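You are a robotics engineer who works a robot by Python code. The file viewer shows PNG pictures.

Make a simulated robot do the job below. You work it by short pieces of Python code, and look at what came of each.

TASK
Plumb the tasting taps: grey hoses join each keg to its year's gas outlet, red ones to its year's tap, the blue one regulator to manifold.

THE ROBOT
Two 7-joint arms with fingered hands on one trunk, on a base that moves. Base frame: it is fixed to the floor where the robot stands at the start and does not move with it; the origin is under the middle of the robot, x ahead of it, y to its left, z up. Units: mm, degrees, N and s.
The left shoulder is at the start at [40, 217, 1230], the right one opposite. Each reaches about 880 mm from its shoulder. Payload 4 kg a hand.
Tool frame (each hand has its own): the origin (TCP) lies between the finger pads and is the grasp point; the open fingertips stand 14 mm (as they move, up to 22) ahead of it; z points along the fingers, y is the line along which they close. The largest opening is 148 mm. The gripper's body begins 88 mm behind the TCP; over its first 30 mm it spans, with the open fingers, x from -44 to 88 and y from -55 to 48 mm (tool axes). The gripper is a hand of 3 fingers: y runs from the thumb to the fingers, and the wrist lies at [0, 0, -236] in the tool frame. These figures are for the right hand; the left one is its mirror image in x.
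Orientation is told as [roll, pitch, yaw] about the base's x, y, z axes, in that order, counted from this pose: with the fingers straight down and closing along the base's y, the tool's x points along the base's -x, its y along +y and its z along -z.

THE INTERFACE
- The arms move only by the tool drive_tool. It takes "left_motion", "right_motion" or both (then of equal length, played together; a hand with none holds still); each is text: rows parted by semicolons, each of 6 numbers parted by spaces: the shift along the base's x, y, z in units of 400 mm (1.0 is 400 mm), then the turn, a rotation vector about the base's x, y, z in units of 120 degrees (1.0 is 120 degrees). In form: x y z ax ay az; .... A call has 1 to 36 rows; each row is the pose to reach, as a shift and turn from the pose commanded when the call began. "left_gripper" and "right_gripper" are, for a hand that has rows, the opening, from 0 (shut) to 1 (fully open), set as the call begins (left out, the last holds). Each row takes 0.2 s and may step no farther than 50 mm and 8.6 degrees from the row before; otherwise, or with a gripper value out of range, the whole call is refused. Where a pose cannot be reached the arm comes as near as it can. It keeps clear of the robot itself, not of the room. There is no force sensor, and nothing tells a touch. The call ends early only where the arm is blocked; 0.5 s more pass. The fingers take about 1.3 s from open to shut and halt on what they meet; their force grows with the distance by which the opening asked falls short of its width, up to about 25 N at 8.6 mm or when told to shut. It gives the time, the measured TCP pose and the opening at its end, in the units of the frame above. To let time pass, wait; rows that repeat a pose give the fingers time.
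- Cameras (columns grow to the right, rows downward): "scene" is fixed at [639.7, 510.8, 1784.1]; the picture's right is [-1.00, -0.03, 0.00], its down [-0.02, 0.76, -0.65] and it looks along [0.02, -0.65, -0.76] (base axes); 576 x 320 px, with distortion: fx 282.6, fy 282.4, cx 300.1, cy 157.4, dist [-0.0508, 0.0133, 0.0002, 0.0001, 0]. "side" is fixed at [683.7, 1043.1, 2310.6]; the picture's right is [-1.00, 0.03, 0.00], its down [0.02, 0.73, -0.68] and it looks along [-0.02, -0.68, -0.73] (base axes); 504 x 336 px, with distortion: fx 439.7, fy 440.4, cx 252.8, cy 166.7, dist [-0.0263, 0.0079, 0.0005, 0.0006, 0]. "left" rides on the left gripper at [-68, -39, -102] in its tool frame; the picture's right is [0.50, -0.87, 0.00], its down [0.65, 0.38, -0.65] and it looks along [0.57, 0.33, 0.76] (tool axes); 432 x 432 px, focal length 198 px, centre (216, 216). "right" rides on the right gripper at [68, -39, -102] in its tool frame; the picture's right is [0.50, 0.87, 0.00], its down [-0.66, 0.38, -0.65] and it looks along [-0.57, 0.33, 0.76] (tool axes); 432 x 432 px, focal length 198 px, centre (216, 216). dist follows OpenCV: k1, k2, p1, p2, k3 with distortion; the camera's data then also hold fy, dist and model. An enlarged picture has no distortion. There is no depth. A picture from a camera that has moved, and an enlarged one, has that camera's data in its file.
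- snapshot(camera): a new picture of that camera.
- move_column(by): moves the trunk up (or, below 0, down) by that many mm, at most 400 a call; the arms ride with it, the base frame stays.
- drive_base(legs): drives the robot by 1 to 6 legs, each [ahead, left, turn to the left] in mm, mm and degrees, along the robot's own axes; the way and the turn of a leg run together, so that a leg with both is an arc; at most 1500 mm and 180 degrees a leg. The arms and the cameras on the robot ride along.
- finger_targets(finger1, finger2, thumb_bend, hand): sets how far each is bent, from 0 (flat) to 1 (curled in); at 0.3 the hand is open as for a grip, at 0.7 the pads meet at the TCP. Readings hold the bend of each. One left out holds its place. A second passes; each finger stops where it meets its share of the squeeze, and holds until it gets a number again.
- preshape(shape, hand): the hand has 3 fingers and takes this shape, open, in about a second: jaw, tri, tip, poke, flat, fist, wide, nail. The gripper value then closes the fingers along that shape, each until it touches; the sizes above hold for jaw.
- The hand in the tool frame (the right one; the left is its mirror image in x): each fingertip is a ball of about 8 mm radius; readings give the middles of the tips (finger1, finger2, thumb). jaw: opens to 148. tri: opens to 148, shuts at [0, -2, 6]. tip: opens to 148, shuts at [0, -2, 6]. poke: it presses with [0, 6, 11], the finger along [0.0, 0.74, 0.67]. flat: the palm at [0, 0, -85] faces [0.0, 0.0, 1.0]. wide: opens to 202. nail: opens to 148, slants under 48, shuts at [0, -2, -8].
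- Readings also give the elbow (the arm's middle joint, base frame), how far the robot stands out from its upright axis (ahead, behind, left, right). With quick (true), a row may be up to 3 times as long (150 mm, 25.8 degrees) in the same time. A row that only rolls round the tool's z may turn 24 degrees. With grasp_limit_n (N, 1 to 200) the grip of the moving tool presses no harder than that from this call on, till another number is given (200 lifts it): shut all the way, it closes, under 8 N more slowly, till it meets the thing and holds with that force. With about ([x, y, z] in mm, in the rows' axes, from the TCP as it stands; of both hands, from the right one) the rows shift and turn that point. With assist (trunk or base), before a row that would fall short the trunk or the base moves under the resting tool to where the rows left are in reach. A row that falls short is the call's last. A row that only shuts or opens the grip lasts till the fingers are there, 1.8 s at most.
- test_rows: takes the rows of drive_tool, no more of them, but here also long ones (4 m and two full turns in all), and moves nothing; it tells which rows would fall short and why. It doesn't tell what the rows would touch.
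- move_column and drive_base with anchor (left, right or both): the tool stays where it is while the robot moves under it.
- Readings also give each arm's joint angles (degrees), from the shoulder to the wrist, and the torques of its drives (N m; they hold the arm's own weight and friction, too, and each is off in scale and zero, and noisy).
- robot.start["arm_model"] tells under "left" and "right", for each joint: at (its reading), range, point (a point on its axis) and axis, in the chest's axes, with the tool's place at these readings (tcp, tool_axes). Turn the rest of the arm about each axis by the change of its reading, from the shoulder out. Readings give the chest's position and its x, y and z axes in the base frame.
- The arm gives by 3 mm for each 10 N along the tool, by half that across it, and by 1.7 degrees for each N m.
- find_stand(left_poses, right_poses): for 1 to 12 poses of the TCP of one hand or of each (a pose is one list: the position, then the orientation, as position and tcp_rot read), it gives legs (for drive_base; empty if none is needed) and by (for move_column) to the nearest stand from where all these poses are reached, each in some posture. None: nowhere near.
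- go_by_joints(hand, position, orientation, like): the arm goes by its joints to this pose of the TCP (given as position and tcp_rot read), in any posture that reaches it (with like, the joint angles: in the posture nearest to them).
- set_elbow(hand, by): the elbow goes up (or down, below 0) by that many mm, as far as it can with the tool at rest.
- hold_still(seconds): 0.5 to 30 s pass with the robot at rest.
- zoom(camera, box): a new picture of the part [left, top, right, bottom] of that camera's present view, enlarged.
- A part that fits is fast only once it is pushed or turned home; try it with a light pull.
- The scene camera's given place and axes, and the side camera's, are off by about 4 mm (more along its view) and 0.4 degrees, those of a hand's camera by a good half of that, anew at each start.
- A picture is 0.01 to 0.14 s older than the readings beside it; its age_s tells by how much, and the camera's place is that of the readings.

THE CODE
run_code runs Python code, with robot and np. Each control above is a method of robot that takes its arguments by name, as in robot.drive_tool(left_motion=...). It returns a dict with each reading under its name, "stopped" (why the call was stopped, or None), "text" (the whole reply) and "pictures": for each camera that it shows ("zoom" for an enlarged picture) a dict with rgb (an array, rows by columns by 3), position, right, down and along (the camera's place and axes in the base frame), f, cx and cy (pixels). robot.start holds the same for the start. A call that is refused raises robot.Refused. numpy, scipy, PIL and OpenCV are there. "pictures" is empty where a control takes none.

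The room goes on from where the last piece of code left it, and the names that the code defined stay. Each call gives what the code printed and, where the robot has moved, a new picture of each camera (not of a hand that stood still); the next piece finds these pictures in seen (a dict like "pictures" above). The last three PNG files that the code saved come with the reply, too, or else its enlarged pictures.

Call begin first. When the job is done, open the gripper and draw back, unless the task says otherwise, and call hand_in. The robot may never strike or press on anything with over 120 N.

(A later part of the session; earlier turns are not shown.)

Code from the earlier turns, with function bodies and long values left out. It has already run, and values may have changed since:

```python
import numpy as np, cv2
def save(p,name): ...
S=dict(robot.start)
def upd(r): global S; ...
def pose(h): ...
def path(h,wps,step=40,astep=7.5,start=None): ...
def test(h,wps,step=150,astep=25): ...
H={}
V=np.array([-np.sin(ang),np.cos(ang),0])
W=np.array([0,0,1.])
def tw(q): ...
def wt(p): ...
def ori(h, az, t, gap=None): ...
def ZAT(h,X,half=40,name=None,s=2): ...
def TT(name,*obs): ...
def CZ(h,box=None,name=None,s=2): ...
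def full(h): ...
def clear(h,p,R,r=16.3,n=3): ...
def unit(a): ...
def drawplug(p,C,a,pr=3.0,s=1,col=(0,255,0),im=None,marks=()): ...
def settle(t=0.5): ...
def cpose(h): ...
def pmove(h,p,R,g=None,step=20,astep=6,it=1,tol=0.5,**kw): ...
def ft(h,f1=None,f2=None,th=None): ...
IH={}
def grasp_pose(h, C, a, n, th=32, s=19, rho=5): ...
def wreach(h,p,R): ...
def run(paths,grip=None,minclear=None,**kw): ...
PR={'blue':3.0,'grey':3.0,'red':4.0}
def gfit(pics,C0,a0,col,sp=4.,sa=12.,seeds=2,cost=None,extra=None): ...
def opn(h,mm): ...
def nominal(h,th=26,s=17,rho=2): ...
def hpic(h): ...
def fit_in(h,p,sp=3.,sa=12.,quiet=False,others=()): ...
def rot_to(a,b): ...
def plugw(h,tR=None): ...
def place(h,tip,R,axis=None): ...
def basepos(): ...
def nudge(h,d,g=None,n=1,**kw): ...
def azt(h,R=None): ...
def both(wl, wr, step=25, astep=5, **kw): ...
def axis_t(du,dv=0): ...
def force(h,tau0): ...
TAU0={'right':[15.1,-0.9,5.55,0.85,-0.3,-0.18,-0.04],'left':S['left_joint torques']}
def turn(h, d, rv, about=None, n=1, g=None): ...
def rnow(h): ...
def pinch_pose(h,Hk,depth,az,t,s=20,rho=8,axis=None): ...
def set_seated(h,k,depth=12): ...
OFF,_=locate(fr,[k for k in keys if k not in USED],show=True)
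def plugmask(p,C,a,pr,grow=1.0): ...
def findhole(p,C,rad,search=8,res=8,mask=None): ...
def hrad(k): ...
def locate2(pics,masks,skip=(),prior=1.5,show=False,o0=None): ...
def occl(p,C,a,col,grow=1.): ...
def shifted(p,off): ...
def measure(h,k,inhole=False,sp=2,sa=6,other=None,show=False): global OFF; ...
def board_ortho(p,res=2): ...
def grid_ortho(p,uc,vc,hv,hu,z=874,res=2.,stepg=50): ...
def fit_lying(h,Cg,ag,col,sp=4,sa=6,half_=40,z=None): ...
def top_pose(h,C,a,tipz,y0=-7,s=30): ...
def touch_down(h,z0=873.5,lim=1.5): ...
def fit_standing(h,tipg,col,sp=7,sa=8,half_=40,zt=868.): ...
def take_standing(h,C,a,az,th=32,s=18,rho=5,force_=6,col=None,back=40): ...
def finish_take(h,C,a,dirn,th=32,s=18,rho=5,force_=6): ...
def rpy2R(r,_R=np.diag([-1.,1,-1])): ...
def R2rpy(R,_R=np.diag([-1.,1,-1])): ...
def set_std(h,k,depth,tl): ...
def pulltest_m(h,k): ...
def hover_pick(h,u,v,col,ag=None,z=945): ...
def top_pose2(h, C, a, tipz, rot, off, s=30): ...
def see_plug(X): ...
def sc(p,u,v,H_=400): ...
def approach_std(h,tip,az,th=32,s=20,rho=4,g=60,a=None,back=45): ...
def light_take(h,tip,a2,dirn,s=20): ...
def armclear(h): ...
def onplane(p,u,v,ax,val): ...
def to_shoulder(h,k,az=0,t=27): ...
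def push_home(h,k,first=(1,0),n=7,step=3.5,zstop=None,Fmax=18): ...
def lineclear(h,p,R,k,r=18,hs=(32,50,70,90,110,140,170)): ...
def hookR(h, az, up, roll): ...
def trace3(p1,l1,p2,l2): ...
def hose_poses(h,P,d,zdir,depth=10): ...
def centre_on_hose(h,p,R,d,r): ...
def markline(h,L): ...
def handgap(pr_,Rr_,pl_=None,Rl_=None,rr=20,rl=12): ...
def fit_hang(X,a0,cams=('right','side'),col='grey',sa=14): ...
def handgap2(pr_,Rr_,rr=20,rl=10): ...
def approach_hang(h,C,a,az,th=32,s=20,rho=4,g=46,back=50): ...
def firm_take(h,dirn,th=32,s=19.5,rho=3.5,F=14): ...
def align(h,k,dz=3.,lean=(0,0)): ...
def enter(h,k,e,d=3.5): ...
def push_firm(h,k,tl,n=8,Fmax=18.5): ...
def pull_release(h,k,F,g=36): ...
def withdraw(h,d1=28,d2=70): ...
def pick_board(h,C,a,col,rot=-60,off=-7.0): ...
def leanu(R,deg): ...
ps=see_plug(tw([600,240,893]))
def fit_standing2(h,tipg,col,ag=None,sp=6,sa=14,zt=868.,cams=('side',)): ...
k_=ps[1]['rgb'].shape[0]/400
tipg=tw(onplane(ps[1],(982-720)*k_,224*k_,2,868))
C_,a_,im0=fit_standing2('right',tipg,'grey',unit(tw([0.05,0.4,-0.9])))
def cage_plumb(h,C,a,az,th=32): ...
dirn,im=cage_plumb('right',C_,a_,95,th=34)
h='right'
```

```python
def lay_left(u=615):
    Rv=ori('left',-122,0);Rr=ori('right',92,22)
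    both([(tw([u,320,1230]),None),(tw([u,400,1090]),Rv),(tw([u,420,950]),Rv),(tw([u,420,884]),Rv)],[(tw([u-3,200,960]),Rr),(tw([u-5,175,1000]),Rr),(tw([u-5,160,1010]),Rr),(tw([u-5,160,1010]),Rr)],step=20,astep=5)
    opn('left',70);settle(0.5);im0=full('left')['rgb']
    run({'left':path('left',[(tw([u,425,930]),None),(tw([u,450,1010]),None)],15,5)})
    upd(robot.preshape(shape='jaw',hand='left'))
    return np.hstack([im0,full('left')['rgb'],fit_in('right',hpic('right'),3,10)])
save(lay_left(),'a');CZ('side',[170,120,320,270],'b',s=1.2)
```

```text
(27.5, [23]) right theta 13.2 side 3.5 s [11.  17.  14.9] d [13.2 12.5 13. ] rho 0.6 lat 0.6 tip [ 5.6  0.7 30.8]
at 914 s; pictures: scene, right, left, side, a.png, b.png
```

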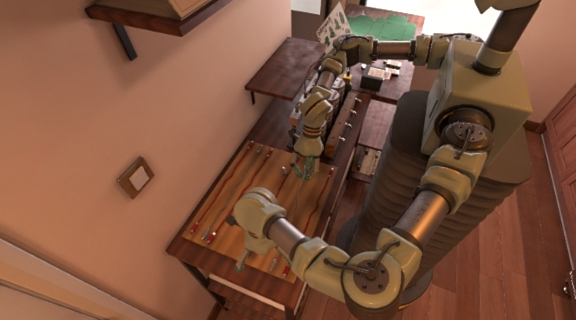

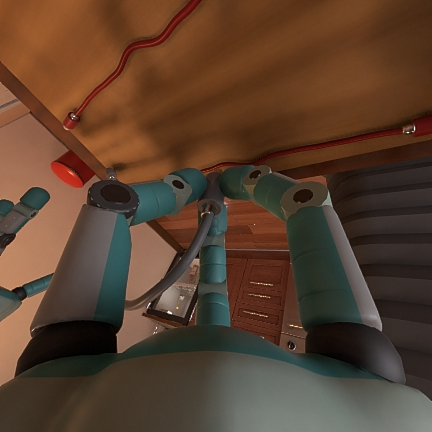

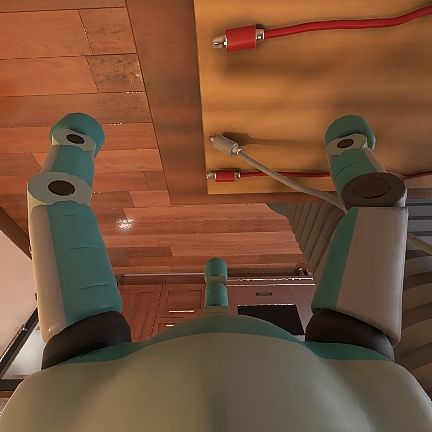

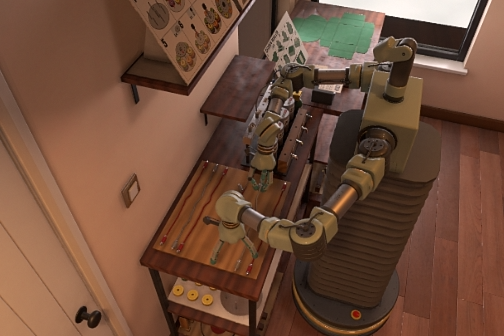

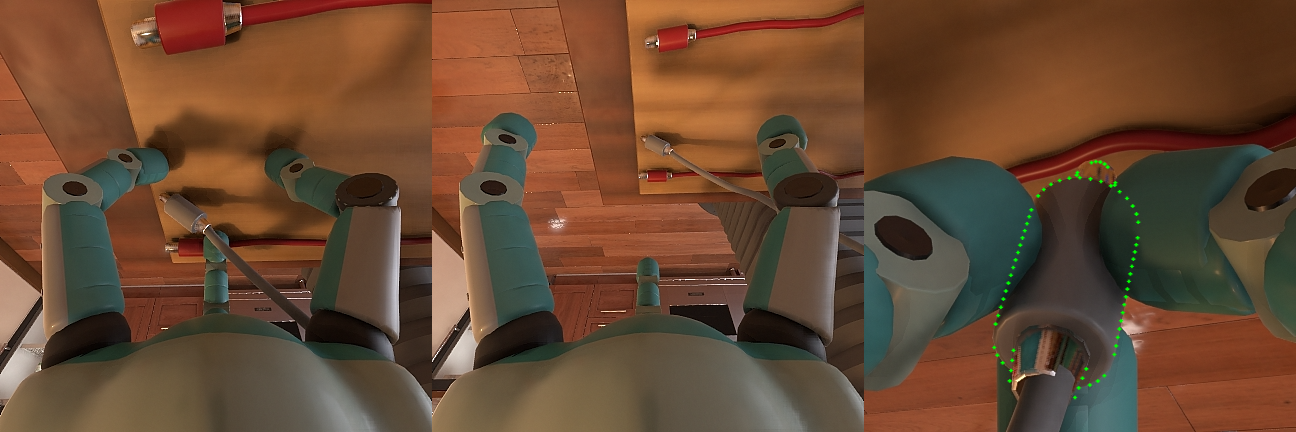

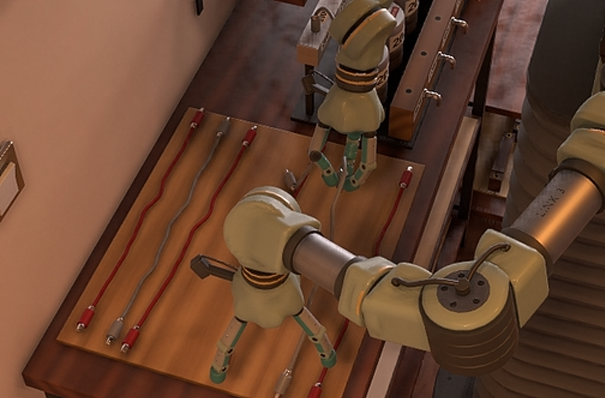

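```python
both([(tw([610,460,1010]),ori('left',-90,32))],[(tw([612,135,1085]),ori('right',92,22))],step=10,astep=4)
nudge('left',[0,0,0],g=56/148);settle(1.5)
pl=full('left');pb=CZ('side',[200,170,300,270],None,s=1);save(pl,'a');save(pb,'b')
```

```text
at 921 s; pictures: scene, right, left, side, a.png, b.png
```

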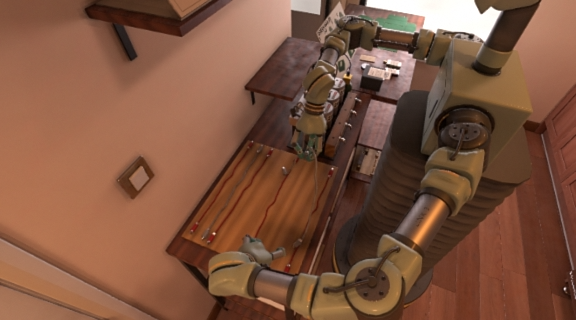

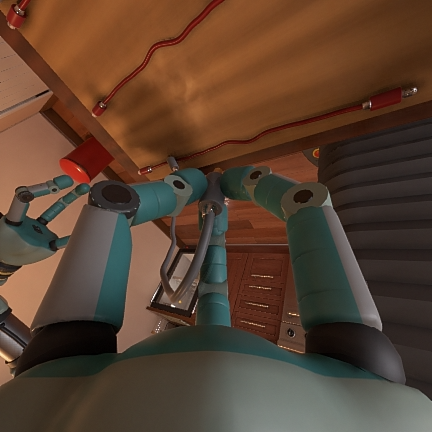

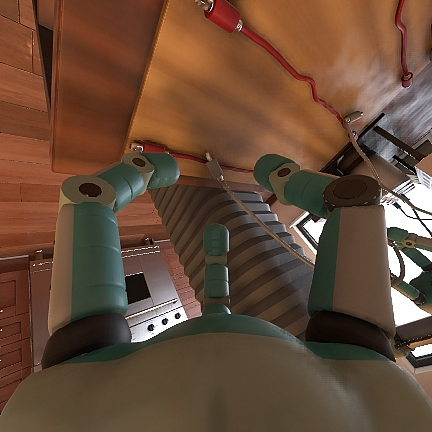

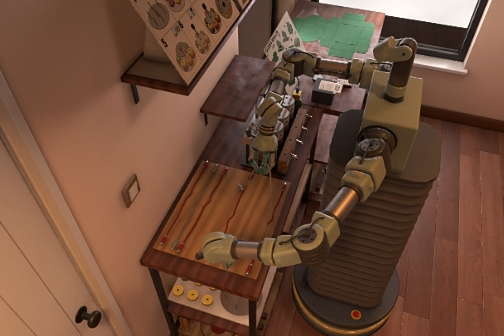

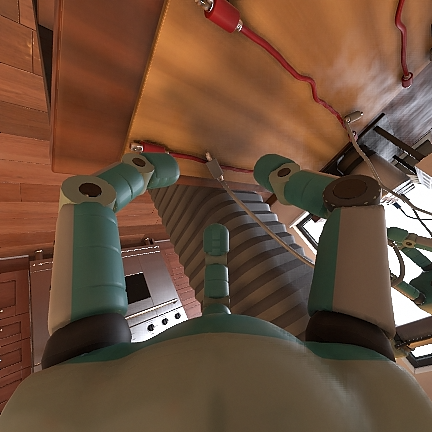

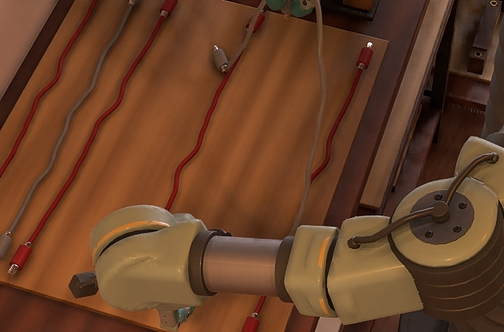

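```python
tipg=tw(onplane(pl,208,154,2,868));print(wt(tipg))
C_,a_,im0=fit_standing2('left',tipg,'grey',unit(tw([0.0,0.5,-0.85])),cams=('scene',));save(im0,'a')
dirn=-V;pg,Rg,ng=grasp_pose('left',C_,a_,dirn,th=32,s=20,rho=4);print(wt(pg).round(),azt('left',Rg),clear('left',pg,Rg,r=30),handgap(*pose('right'),pg,Rg,rl=30))
```

```text
[566.55773765 355.65132956 868.        ]
standing tip [568.  360.1 869.2] [ 0.46  0.51 -0.73] (75.6, [56, 37])
[551. 349. 896.] (np.float64(-90.6), np.float64(1.0), np.float64(32.2)) [('board', 2.5), ('table', 8.5), ('tap', 375.9)] 188
at 921 s; pictures: a.png
```

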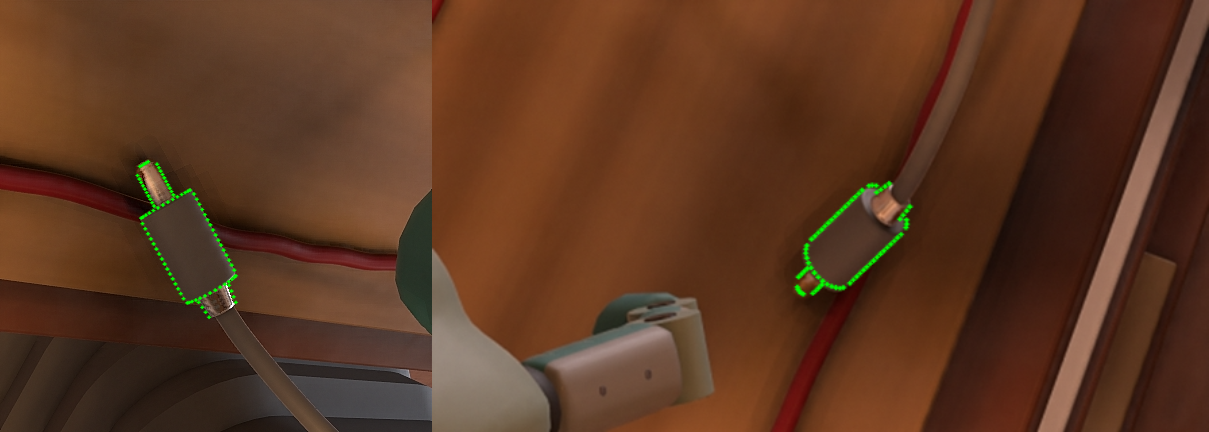

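```python
run({'right':path('right',[(tw([630,135,1150]),ori('right',88,15))],6,2)});settle(4)
pl=full('left');pa=CZ('scene',[250,170,350,270],None,s=1);save(pl,'a');save(pa,'b')
```

```text
at 928 s; pictures: scene, right, side, a.png, b.png
```

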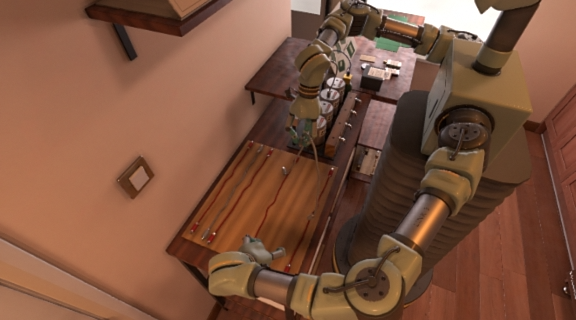

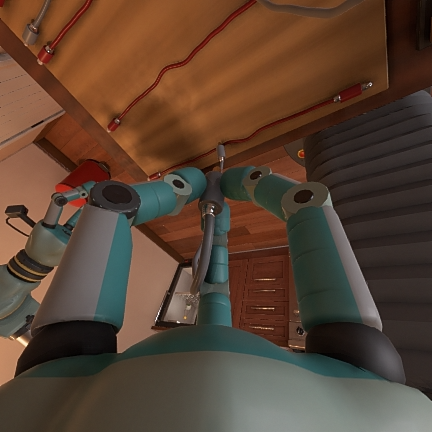

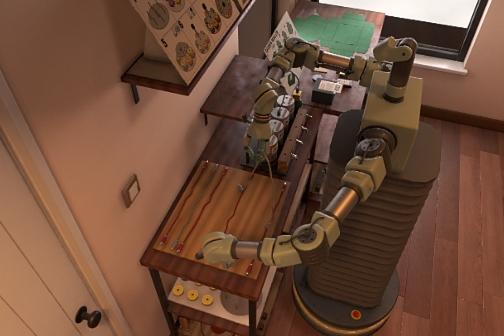

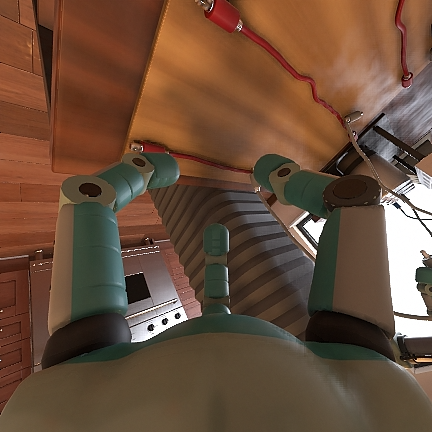

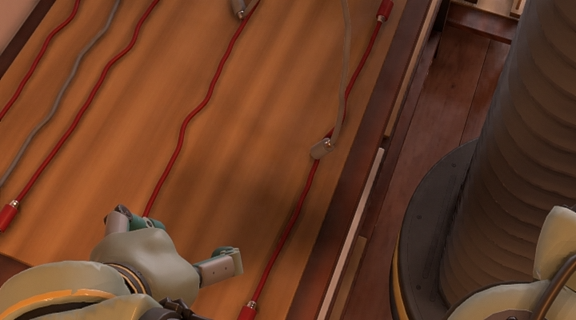

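```python
X=TT('plug',(full('right'),221,152),(pa,320,150))
C_,a_=fit_hang(X,unit(tw([0.3,0.3,-0.9])),cams=('right','scene'));print(wt(C_+12*a_))
```

```text
plug [550.9 244.4 888.4] [0.3, 0.3]
[556.8 245.6 879.1] [ 0.49  0.08 -0.87] (54.8, [54, 35])
[562.67569907 246.46410257 868.66168434]
at 931 s; pictures: a.png
```

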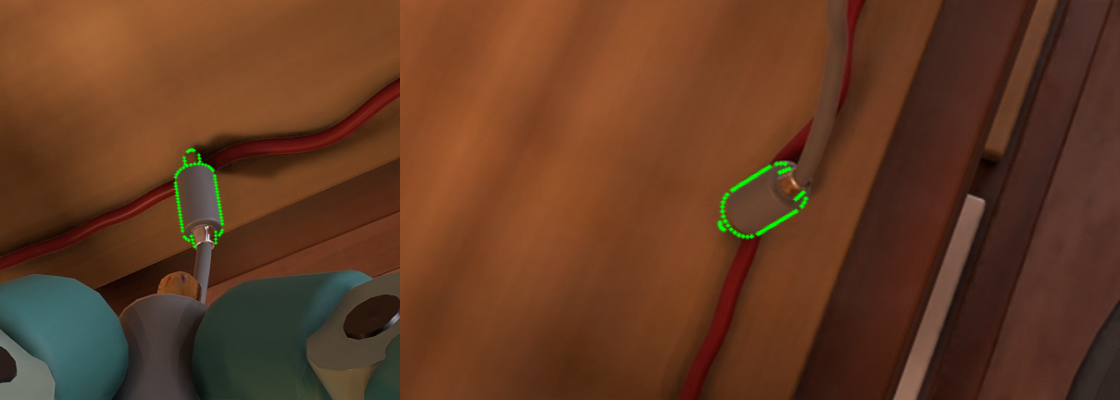

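```python
run({'right':path('right',[(tw([635,135,1175]),ori('right',80,15)),(tw([660,135,1180]),ori('right',66,15))],5,2)});settle(5)
pr=full('right');pa=CZ('scene',[250,160,350,260],None,s=1);save(pr,'a');save(pa,'b')
```

```text
at 941 s; pictures: scene, right, side, a.png, b.png
```

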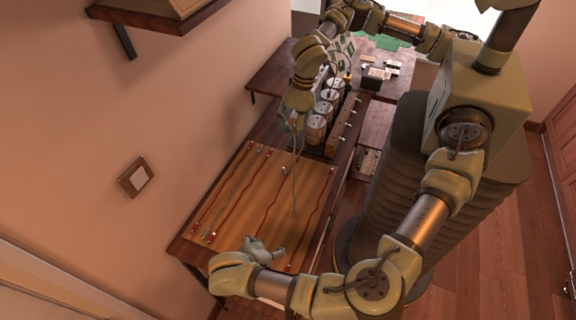

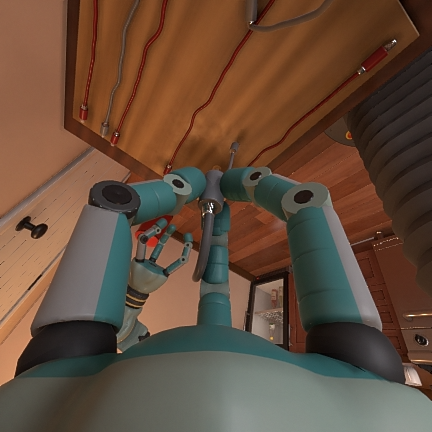

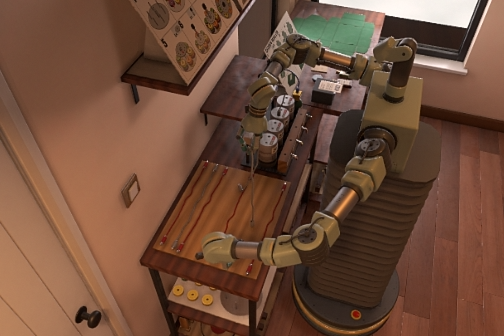

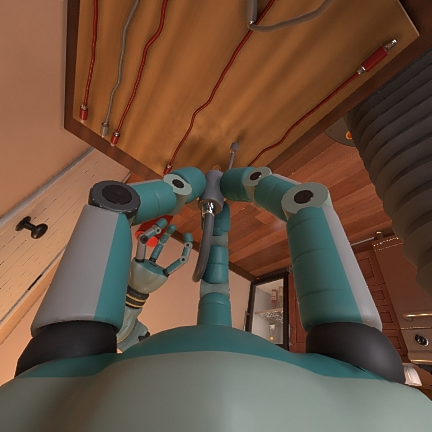

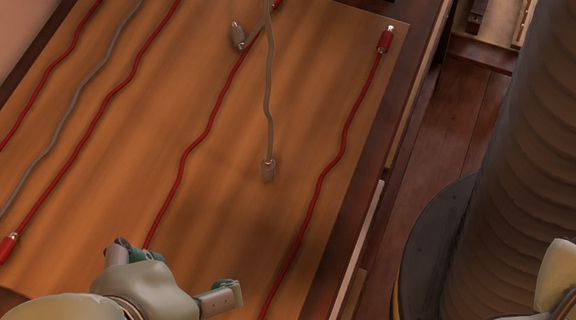

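```python
X=TT('plug',(pr,235,147),(pa,268,171))
C_,a_=fit_hang(X,-W,cams=('right','scene'));print(wt(C_+12*a_))
dirn,im=approach_hang('left',C_,a_,-85,th=32,s=20,g=50);save(np.hstack([im,full('left')['rgb']]),'b');print([wt(x).round(2) for x in plugw('left')])
```

```text
plug [610.  252.9 887.9] [0.1, 0.1]
[610.6 254.2 880. ] [ 0.03  0.03 -1.  ] (54.6, [32, 23])
[610.89548146 254.46690752 867.98952653]
(29.6, [59]) left theta 32.6 side 0.3 s [-1.  24.1 25.4] d [39.4 27.5 28.4] rho 14.5 lat 0.0 tip [-4.   2.6 36.1]
[array([610.85, 252.31, 867.89]), array([ 0.02,  0.04, -1.  ])]
at 952 s; pictures: scene, left, side, a.png, b.png
```

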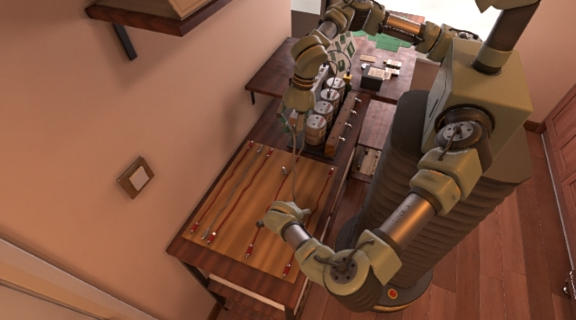

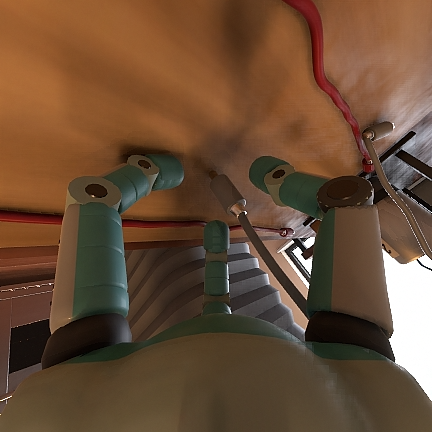

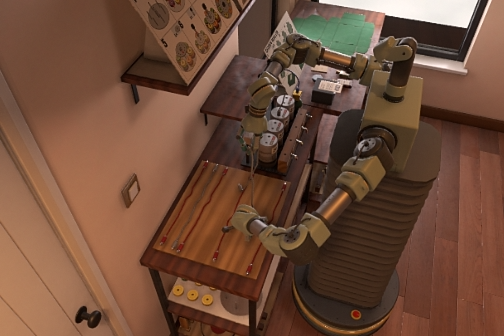

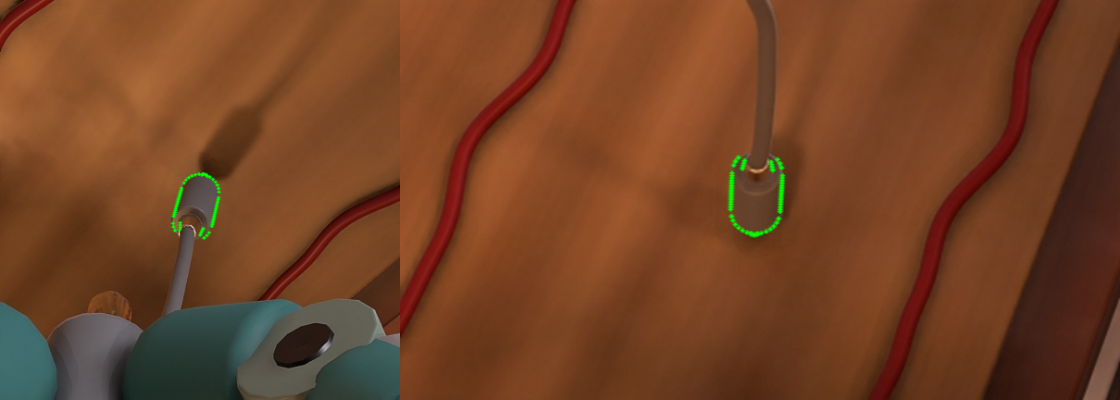

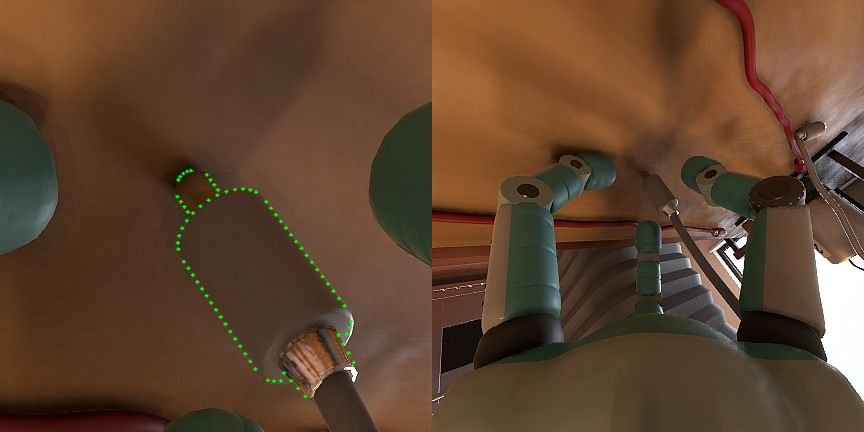

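```python
save(firm_take('left',dirn,th=32,s=20,rho=3),'a');im=fit_in('right',hpic('right'),3,10);save(im,'b')
```

```text
(31.1, [58]) left theta 32.6 side -0.2 s [ 1.3 21.4 20.4] d [21.3 23.1 22.2] rho 1.3 lat 0.1 tip [-11.7   6.8  29.1]
gap 14.1 [[-11.2, 7.6, 4.7], [11.6, 6.9, 6.6], [0.3, -14.1, 6.2]]
(21.9, [26]) left theta 22.7 side 0.1 s [10.4 16.3 17. ] d [13.8 12.6 13.9] rho 0.9 lat 0.5 tip [-7.9  5.2 30.6]
gap 14.1 [[-10.8, 7.4, 4.8], [12.0, 5.9, 4.9], [-0.6, -14.6, 5.2]]
(22.0, [24]) left theta 20.6 side 0.5 s [10.3 17.3 17. ] d [13.5 12.2 14.3] rho 0.9 lat 0.4 tip [-6.8  4.6 30.4]
(27.1, [23]) right theta 12.9 side 8.1 s [15.5 21.  16.8] d [13.5 12.5 14.3] rho 0.8 lat 0.9 tip [ 7.4 -1.5 34. ]
at 964 s; pictures: scene, left, side, a.png, b.png
```

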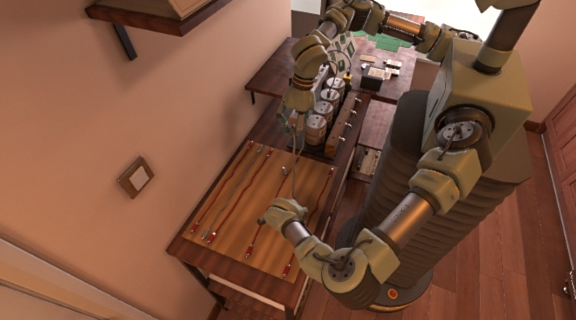

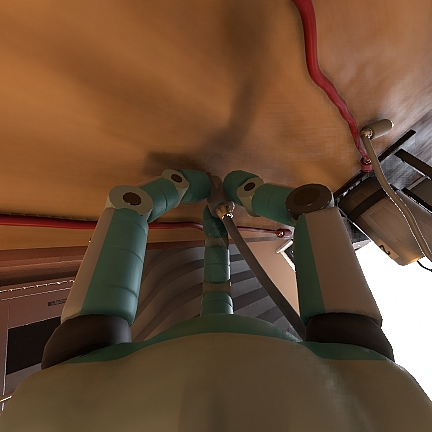

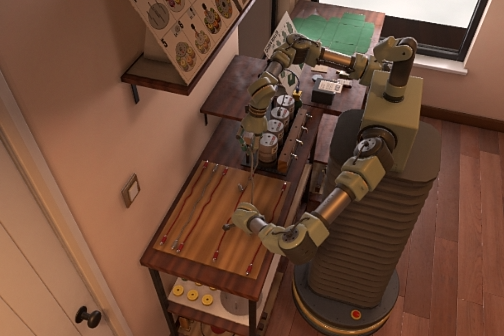

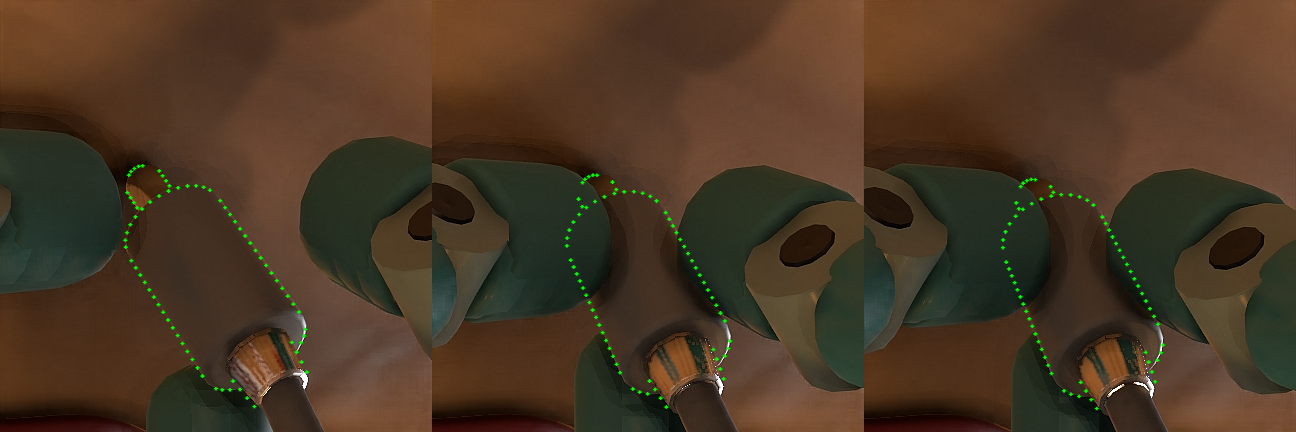

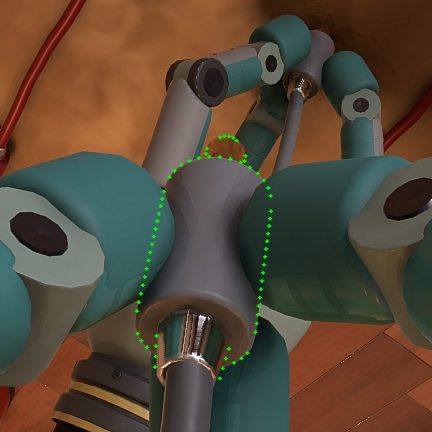

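```python
k='M2';h='right'
pM,RM=place(h,H[k]+tw([-8,-4,14]),ori(h,0,23),axis_t(9));print(azt(h,RM),clear(h,pM,RM))
WR=[(tw([655,125,1210]),None),(tw([650,20,1285]),ori(h,55,15)),(tw([660,-180,1295]),ori(h,30,18)),(tw([695,-345,1280]),ori(h,10,20)),(tw([705,-345,1180]),RM),(pM+tw([-10,-40,25]),RM)]
WL=[(tw([620,270,1000]),ori('left',-85,25)),(tw([625,215,1230]),ori('left',-80,20)),(tw([645,20,1290]),ori('left',-75,20)),(tw([670,-135,1290]),ori('left',-65,20)),(tw([680,-135,1250]),ori('left',-60,20)),(tw([685,-125,1225]),ori('left',-60,20))]
for (a1,b1),(a2,b2) in zip(WL[1:],WR[1:]):
    print(round(np.linalg.norm(a1-a2)),clear('left',a1,b1,n=1),round(wreach('left',a1,b1)),clear('right',a2,b2,n=1),round(wreach('right',a2,b2)),handgap(a2,b2,a1,b1))
print(test('left',WL)[:60]);print(test('right',WR)[:60])
both(WL[:4],WR[:4],step=20,astep=4.5)
save(np.hstack([fit_in('right',hpic('right'),3,10),fit_in('left',hpic('left'),3,10)]),'a')
```

```text
(np.float64(-2.0), np.float64(21.7), np.float64(8.7)) [('shelf', 9.4), ('man', 29.4), ('keg2', 53.7)]
204 [('upshelf', 125.2)] 414 [('upshelf', 96.4)] 472 136
201 [('upshelf', 87.8)] 446 [('upshelf', 112.7)] 411 122
212 [('upshelf', 76.5)] 514 [('upshelf', 99.0)] 436 132
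223 [('upshelf', 90.3)] 507 [('shelf', 80.9)] 415 139
243 [('upshelf', 101.8)] 499 [('shelf', 22.7)] 418 147
left hand would fall short: row 4, 5, 6, 7, 8, 9 (row 4: the
every row is in reach
right fingertips at the last pose, as 
(22.7, [20]) right theta 7.8 side 2.6 s [16.3 19.1 17.2] d [13.4 13.3 14.2] rho 0.5 lat 1.2 tip [ 4.2 -0.5 34.4]
(25.9, [21]) left theta 15.7 side -0.1 s [12.  17.4 17.5] d [13.7 12.2 12.8] rho 0.9 lat 0.5 tip [-5.3  3.5 31.6]
at 978 s; pictures: scene, right, left, side, a.png
```

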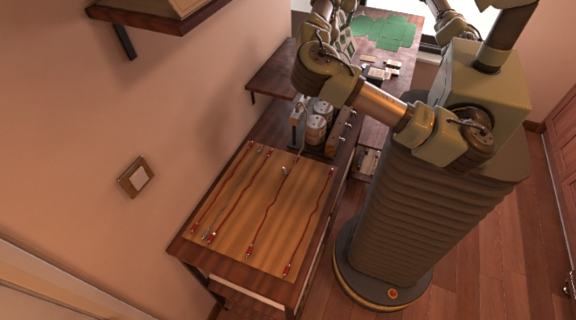

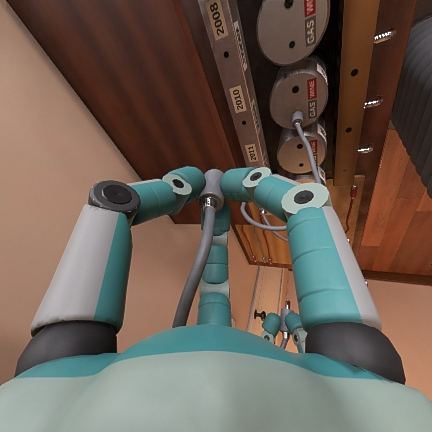

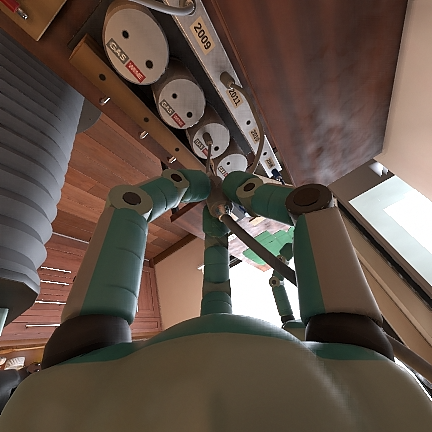

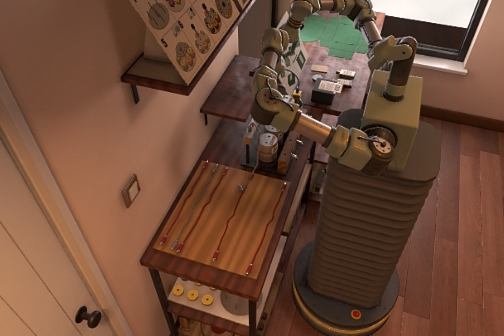

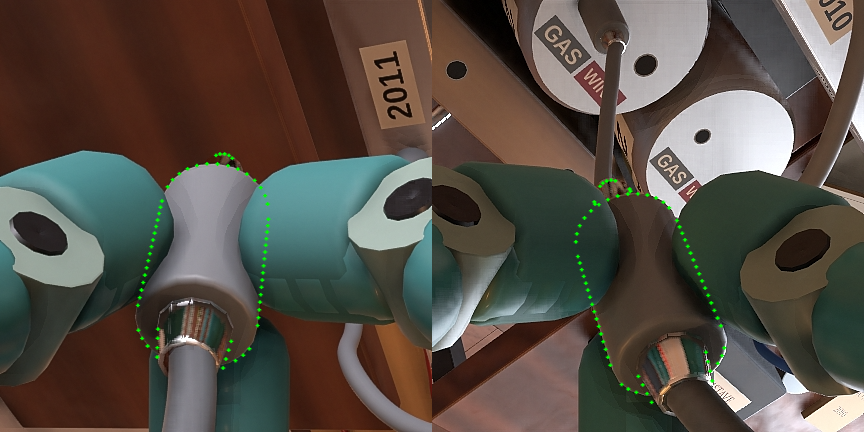

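```python
for du in (10,12,14,16):
    p_,R_=place(h,H[k]+tw([0,0,-2]),ori(h,0,20),axis_t(du));print(du,np.round(azt(h,R_)),clear(h,p_,R_,r=14,n=2))
pM,RM=place(h,H[k]+tw([-6,0,12]),ori(h,0,22),axis_t(13))
both(WL[4:],[(tw([705,-345,1180]),RM),(pM+tw([-10,-45,25]),RM)],step=15,astep=4)
im0=full('right')['rgb']
both([(tw([685,-105,1215]),None)],[(pM,RM)],step=8,astep=4);settle(0.5);TAU0[h]=S[h+'_joint torques']
e,tl,im=measure(h,k,sa=8);save(np.hstack([im0,im]),'a')
```

```text
10 [-0. 18.  3.] [('shelf', 0.9), ('man', 13.3)]
12 [-0. 20.  3.] [('shelf', 2.9), ('man', 12.7)]
14 [-0. 22.  3.] [('shelf', 4.7), ('man', 12.1)]
16 [-0. 24.  3.] [('shelf', 6.3), ('man', 11.4)]
t 984 (22.9, [24]) tip-hole [-4.7  1.2 10.2] tilt [12.3  0.2] off [0.8 0.1 0.2] 4 True tcp [ 725.8 -290.6 1080.6] F [0. 0. 0.]
right theta 8.7 side 2.5 s [18.5 21.5 19.7] d [14.7 11.6 14.8] rho 1.9 lat -0.1 tip [ 3.   0.3 36.9]
at 984 s; pictures: scene, right, left, side, a.png
```

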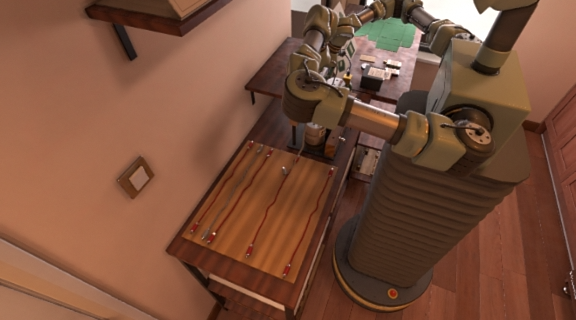

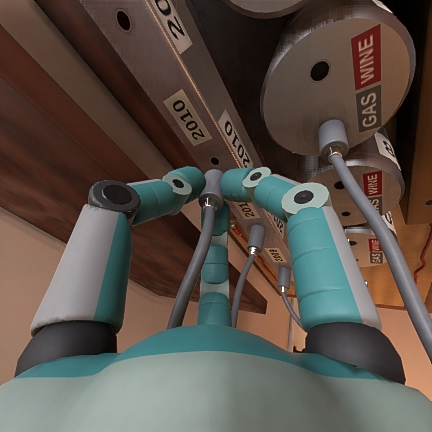

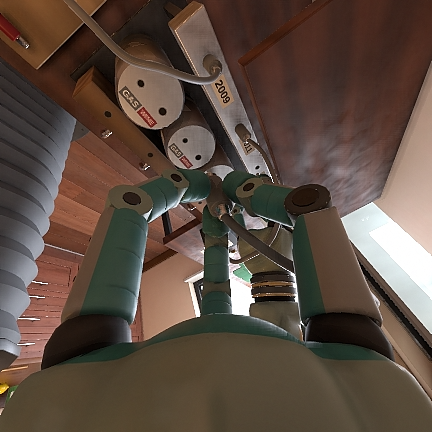

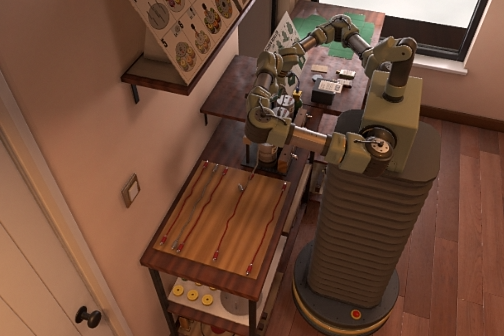

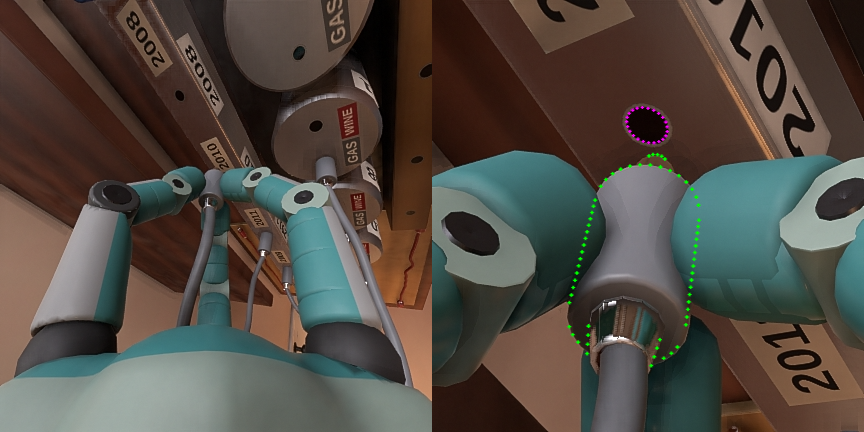

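```python
nudge(h,tw(np.array([-0.5,0,2.5])-e),n=2)
e,tl,im1=measure(h,k,sa=6)
nudge(h,tw([-e[0]*0.7+0.3,-e[1]*0.7,-e[2]-4]))
e,tl,im2=measure(h,k,True,sa=6);save(np.hstack([im1,im2]),'a')
```

```text
t 986 (27.9, [24]) tip-hole [-0.7  0.8  3. ] tilt [12.2  0.6] off [-0.1 -0.1  0.3] 5 False tcp [ 729.8 -291.1 1073.4] F [ 0.3  0.  -0.4]
right theta 8.7 side 2.1 s [18.4 21.4 19.7] d [14.7 11.7 14.6] rho 1.9 lat 0.0 tip [ 3.   0.4 36.9]
t 986 (25.9, [28]) tip-hole [ 0.8  0.1 -3.5] tilt [12.6  0.8] off [-0.7  0.2 -0.1] 5 False tcp [ 731.  -292.  1067.1] F [0.3 0.5 0.3]
right theta 8.4 side 1.9 s [18.8 21.6 20. ] d [14.8 11.5 14.7] rho 2.0 lat -0.1 tip [ 2.7  0.5 37.2]
at 986 s; pictures: scene, right, side, a.png
```

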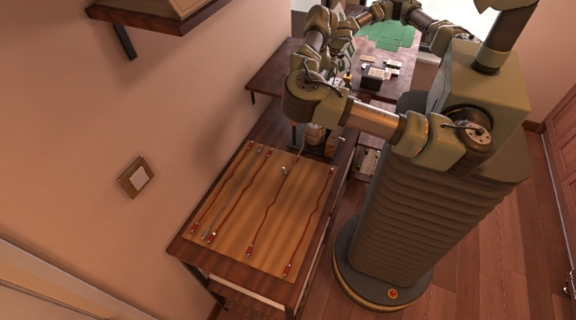

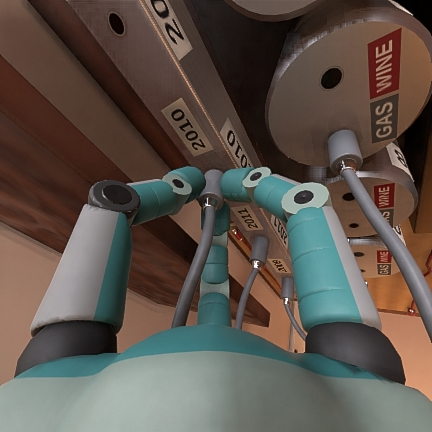

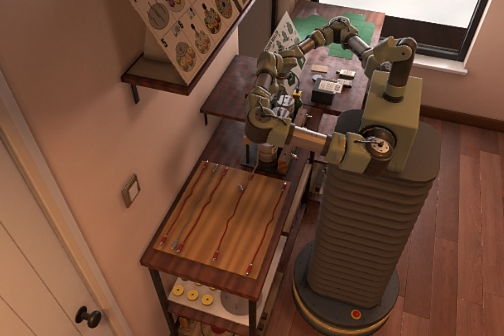

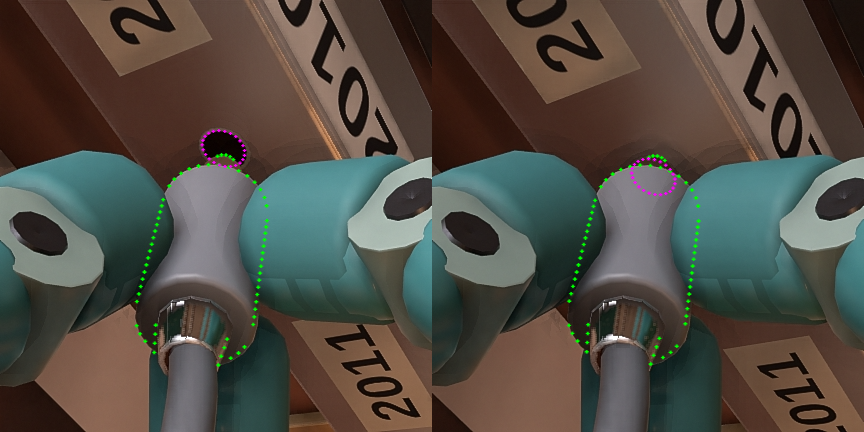

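```python
nudge(h,tw([0.3,0,-1.5]),grasp_limit_n=6)
ft(h,.667,.675,.675)
pp_,Rp=pinch_pose(h,H[k]+OFF*0.5,5.5,0,26,s=20,rho=1.5,axis=axis_t(2));print(wt(pp_),wt(cpose(h)[0]),clear(h,pp_,Rp,r=15))
print(pmove(h,pp_,Rp,step=1.5,astep=1.5,it=0))
IH[h]=nominal(h,22,18,1.5)
e,tl,im2=measure(h,k,True,sp=3,sa=10);save(im2,'a')
```

```text
None [0.66, 0.68, 0.66] r [16.1 12.6 15.6] [[13.8, 8.2, 5.8], [-9.6, 8.1, 5.0], [0.0, -15.6, 6.7]]
[ 735.86074774 -291.19842609 1066.11700224] [ 732.12758422 -291.85099975 1066.01671488] [('shelf', 1.3), ('man', 10.6), ('keg2', 40.3)]
(np.float64(2.1859649089422057), np.float64(0.2783508226362372), None)
t 991 (18.9, [12]) tip-hole [ 0.1 -0.4 -2. ] tilt [  4.1 -10.1] off [ 0.9 -0.6  1.3] 5 False tcp [ 735.3 -291.4 1066.8] F [-0.4 -0.   0.5]
right theta 22.2 side 10.0 s [ 9.7 21.3 18. ] d [18.3  9.6 16.1] rho 1.3 lat -4.9 tip [ 8.6  4.6 33. ]
at 991 s; pictures: scene, right, side, a.png
```

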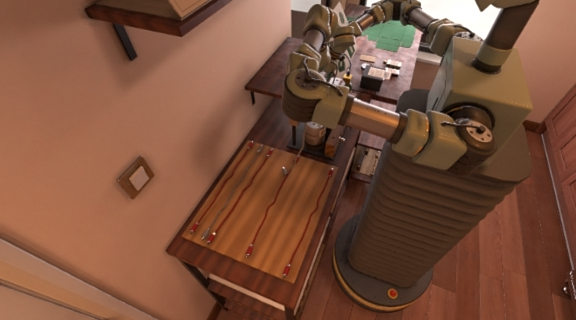

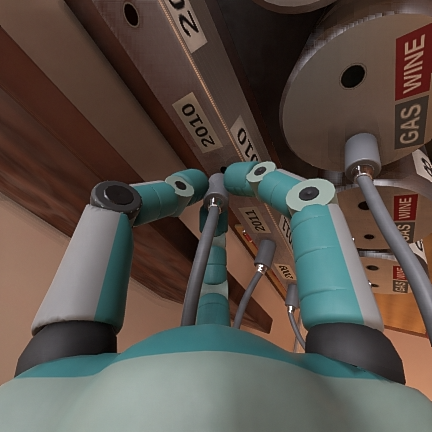

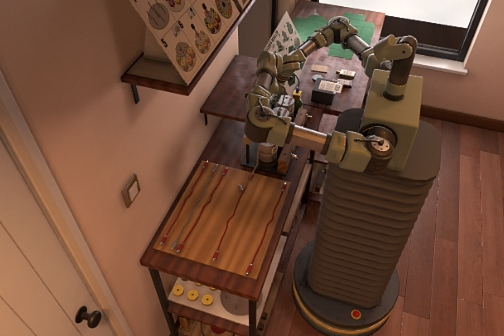

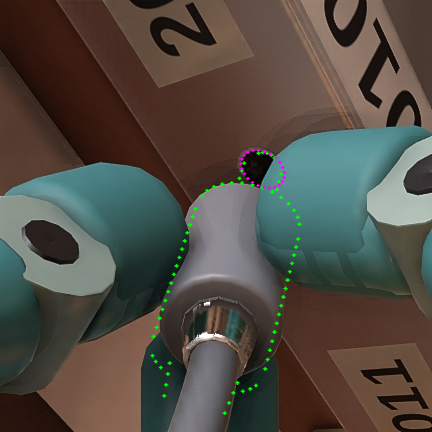

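```python
IH[h]=nominal(h,6,16,0);e,tl,im=measure(h,k,False,sp=3,sa=10);save(im,'a');print(S['right_fingertips'])
```

```text
t 991 (25.5, [21]) tip-hole [5.5 3.3 0.2] tilt [22.4  5. ] off [ 0.9 -0.6  1.3] 5 False tcp [ 735.3 -291.4 1066.8] F [-0.4 -0.   0.5]
right theta 3.9 side -4.7 s [15.1 15.1 18.2] d [15.7 15.3 14.1] rho -2.0 lat -1.1 tip [ 1.7  4.9 33.4]
[[16.1, 7.0, 5.7], [-13.1, 7.4, 6.1], [-0.6, -12.2, 4.9]]
at 991 s; pictures: a.png
```

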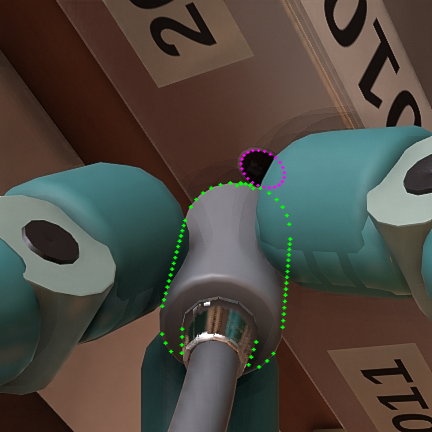

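```python
nudge(h,[0,0,5])
im0=fit_in(h,hpic(h),2,6)
t_,R_=cpose(h);p_,R_=place(h,H[k]+OFF+tw([-3,0,5]),R_,axis_t(12.5));print(np.round(azt(h,R_)),clear(h,p_+tw([3,0,-8]),R_,r=15))
pmove(h,p_,R_,step=4,astep=3,it=0)
e,tl,im1=measure(h,k,sa=6);save(np.hstack([im0,im1]),'a')
```

```text
(26.3, [21]) right theta 4.2 side -4.1 s [13.8 14.2 17. ] d [15.5 15.6 14. ] rho -2.2 lat -0.8 tip [ 2.2  4.4 32.3]
[ 1. 17. -4.] [('shelf', -3.2), ('man', 12.0), ('keg2', 41.6)]
t 994 (25.1, [21]) tip-hole [-3.1 -0.5  5.9] tilt [11.9  0.5] off [ 1.1  0.6 -0.1] 4 False tcp [ 733.  -292.4 1073.4] F [ 0.7  1.  -2.2]
right theta 4.6 side -4.5 s [14.  14.4 17.3] d [15.5 15.7 14. ] rho -2.2 lat -0.8 tip [ 2.3  4.7 32.5]
at 994 s; pictures: scene, right, side, a.png
```

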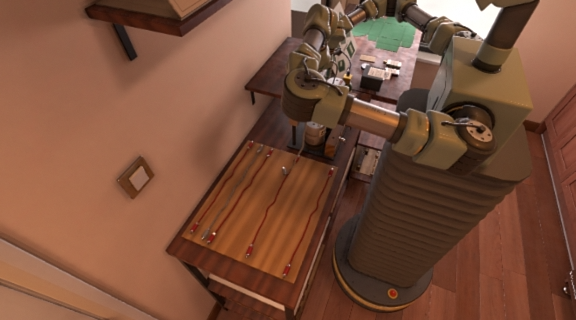

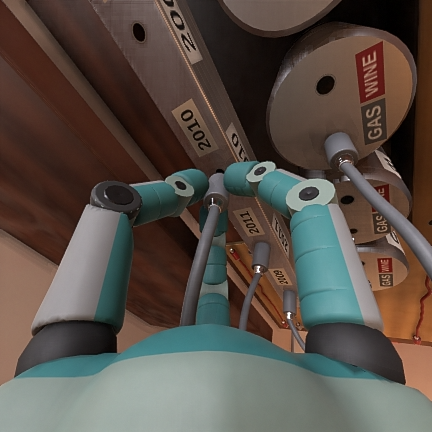

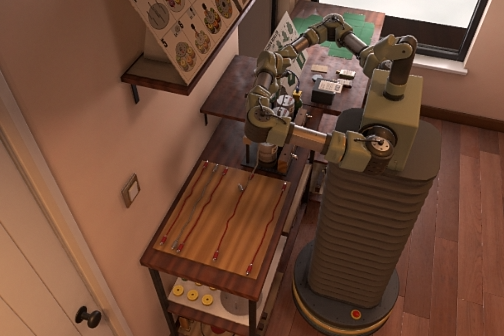

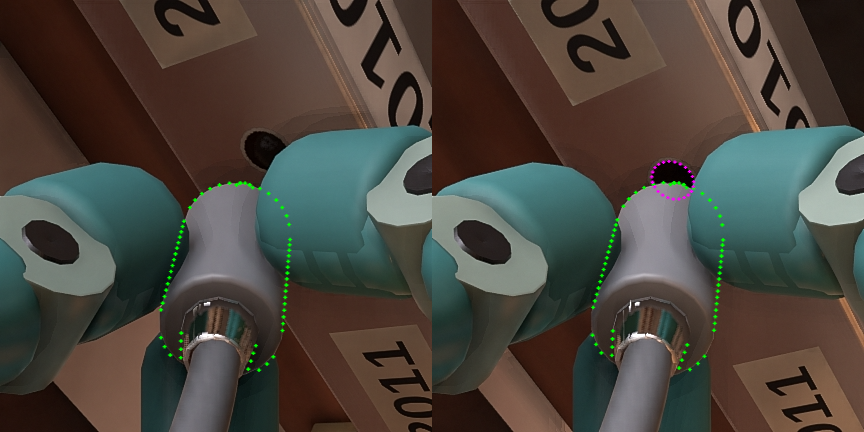

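```python
t_,R_=cpose(h);p_,R_=place(h,H[k]+OFF+tw([-1.0,0,2.5]),R_,axis_t(16));print(np.round(azt(h,R_)),clear(h,p_+tw([1.5,0,-5]),R_,r=15))
pmove(h,p_,R_,step=4,astep=3,it=0)
e,tl,im1=measure(h,k,sa=5)
TAU0[h]=S[h+'_joint torques']
nudge(h,tw([-e[0]*0.8+0.4,-e[1]*0.8,-e[2]-3]))
e,tl,im2=measure(h,k,True,sa=5);save(np.hstack([im1,im2]),'a')
```

```text
[ 1. 20. -5.] [('shelf', 0.1), ('man', 10.1), ('keg2', 39.6)]
t 995 (24.7, [22]) tip-hole [-1.   0.2  3.2] tilt [16.1  0.1] off [ 0.2 -0.5  0.3] 4 False tcp [ 732.7 -291.4 1070.2] F [ 0.4  0.6 -0.8]
right theta 4.5 side -4.3 s [14.  14.4 17.3] d [15.5 15.6 14. ] rho -2.2 lat -0.8 tip [ 2.3  4.6 32.5]
t 996 (25.2, [21]) tip-hole [ 0.9  0.1 -3.3] tilt [16.4 -0.1] off [0.5 0.6 0.2] 4 False tcp [ 733.7 -292.3 1064.2] F [-0.7 -0.5  1.3]
right theta 4.1 side -4.2 s [14.9 15.  17.9] d [15.7 14.7 14.3] rho -1.7 lat -1.6 tip [ 1.4  5.  33.2]
at 996 s; pictures: scene, right, side, a.png
```

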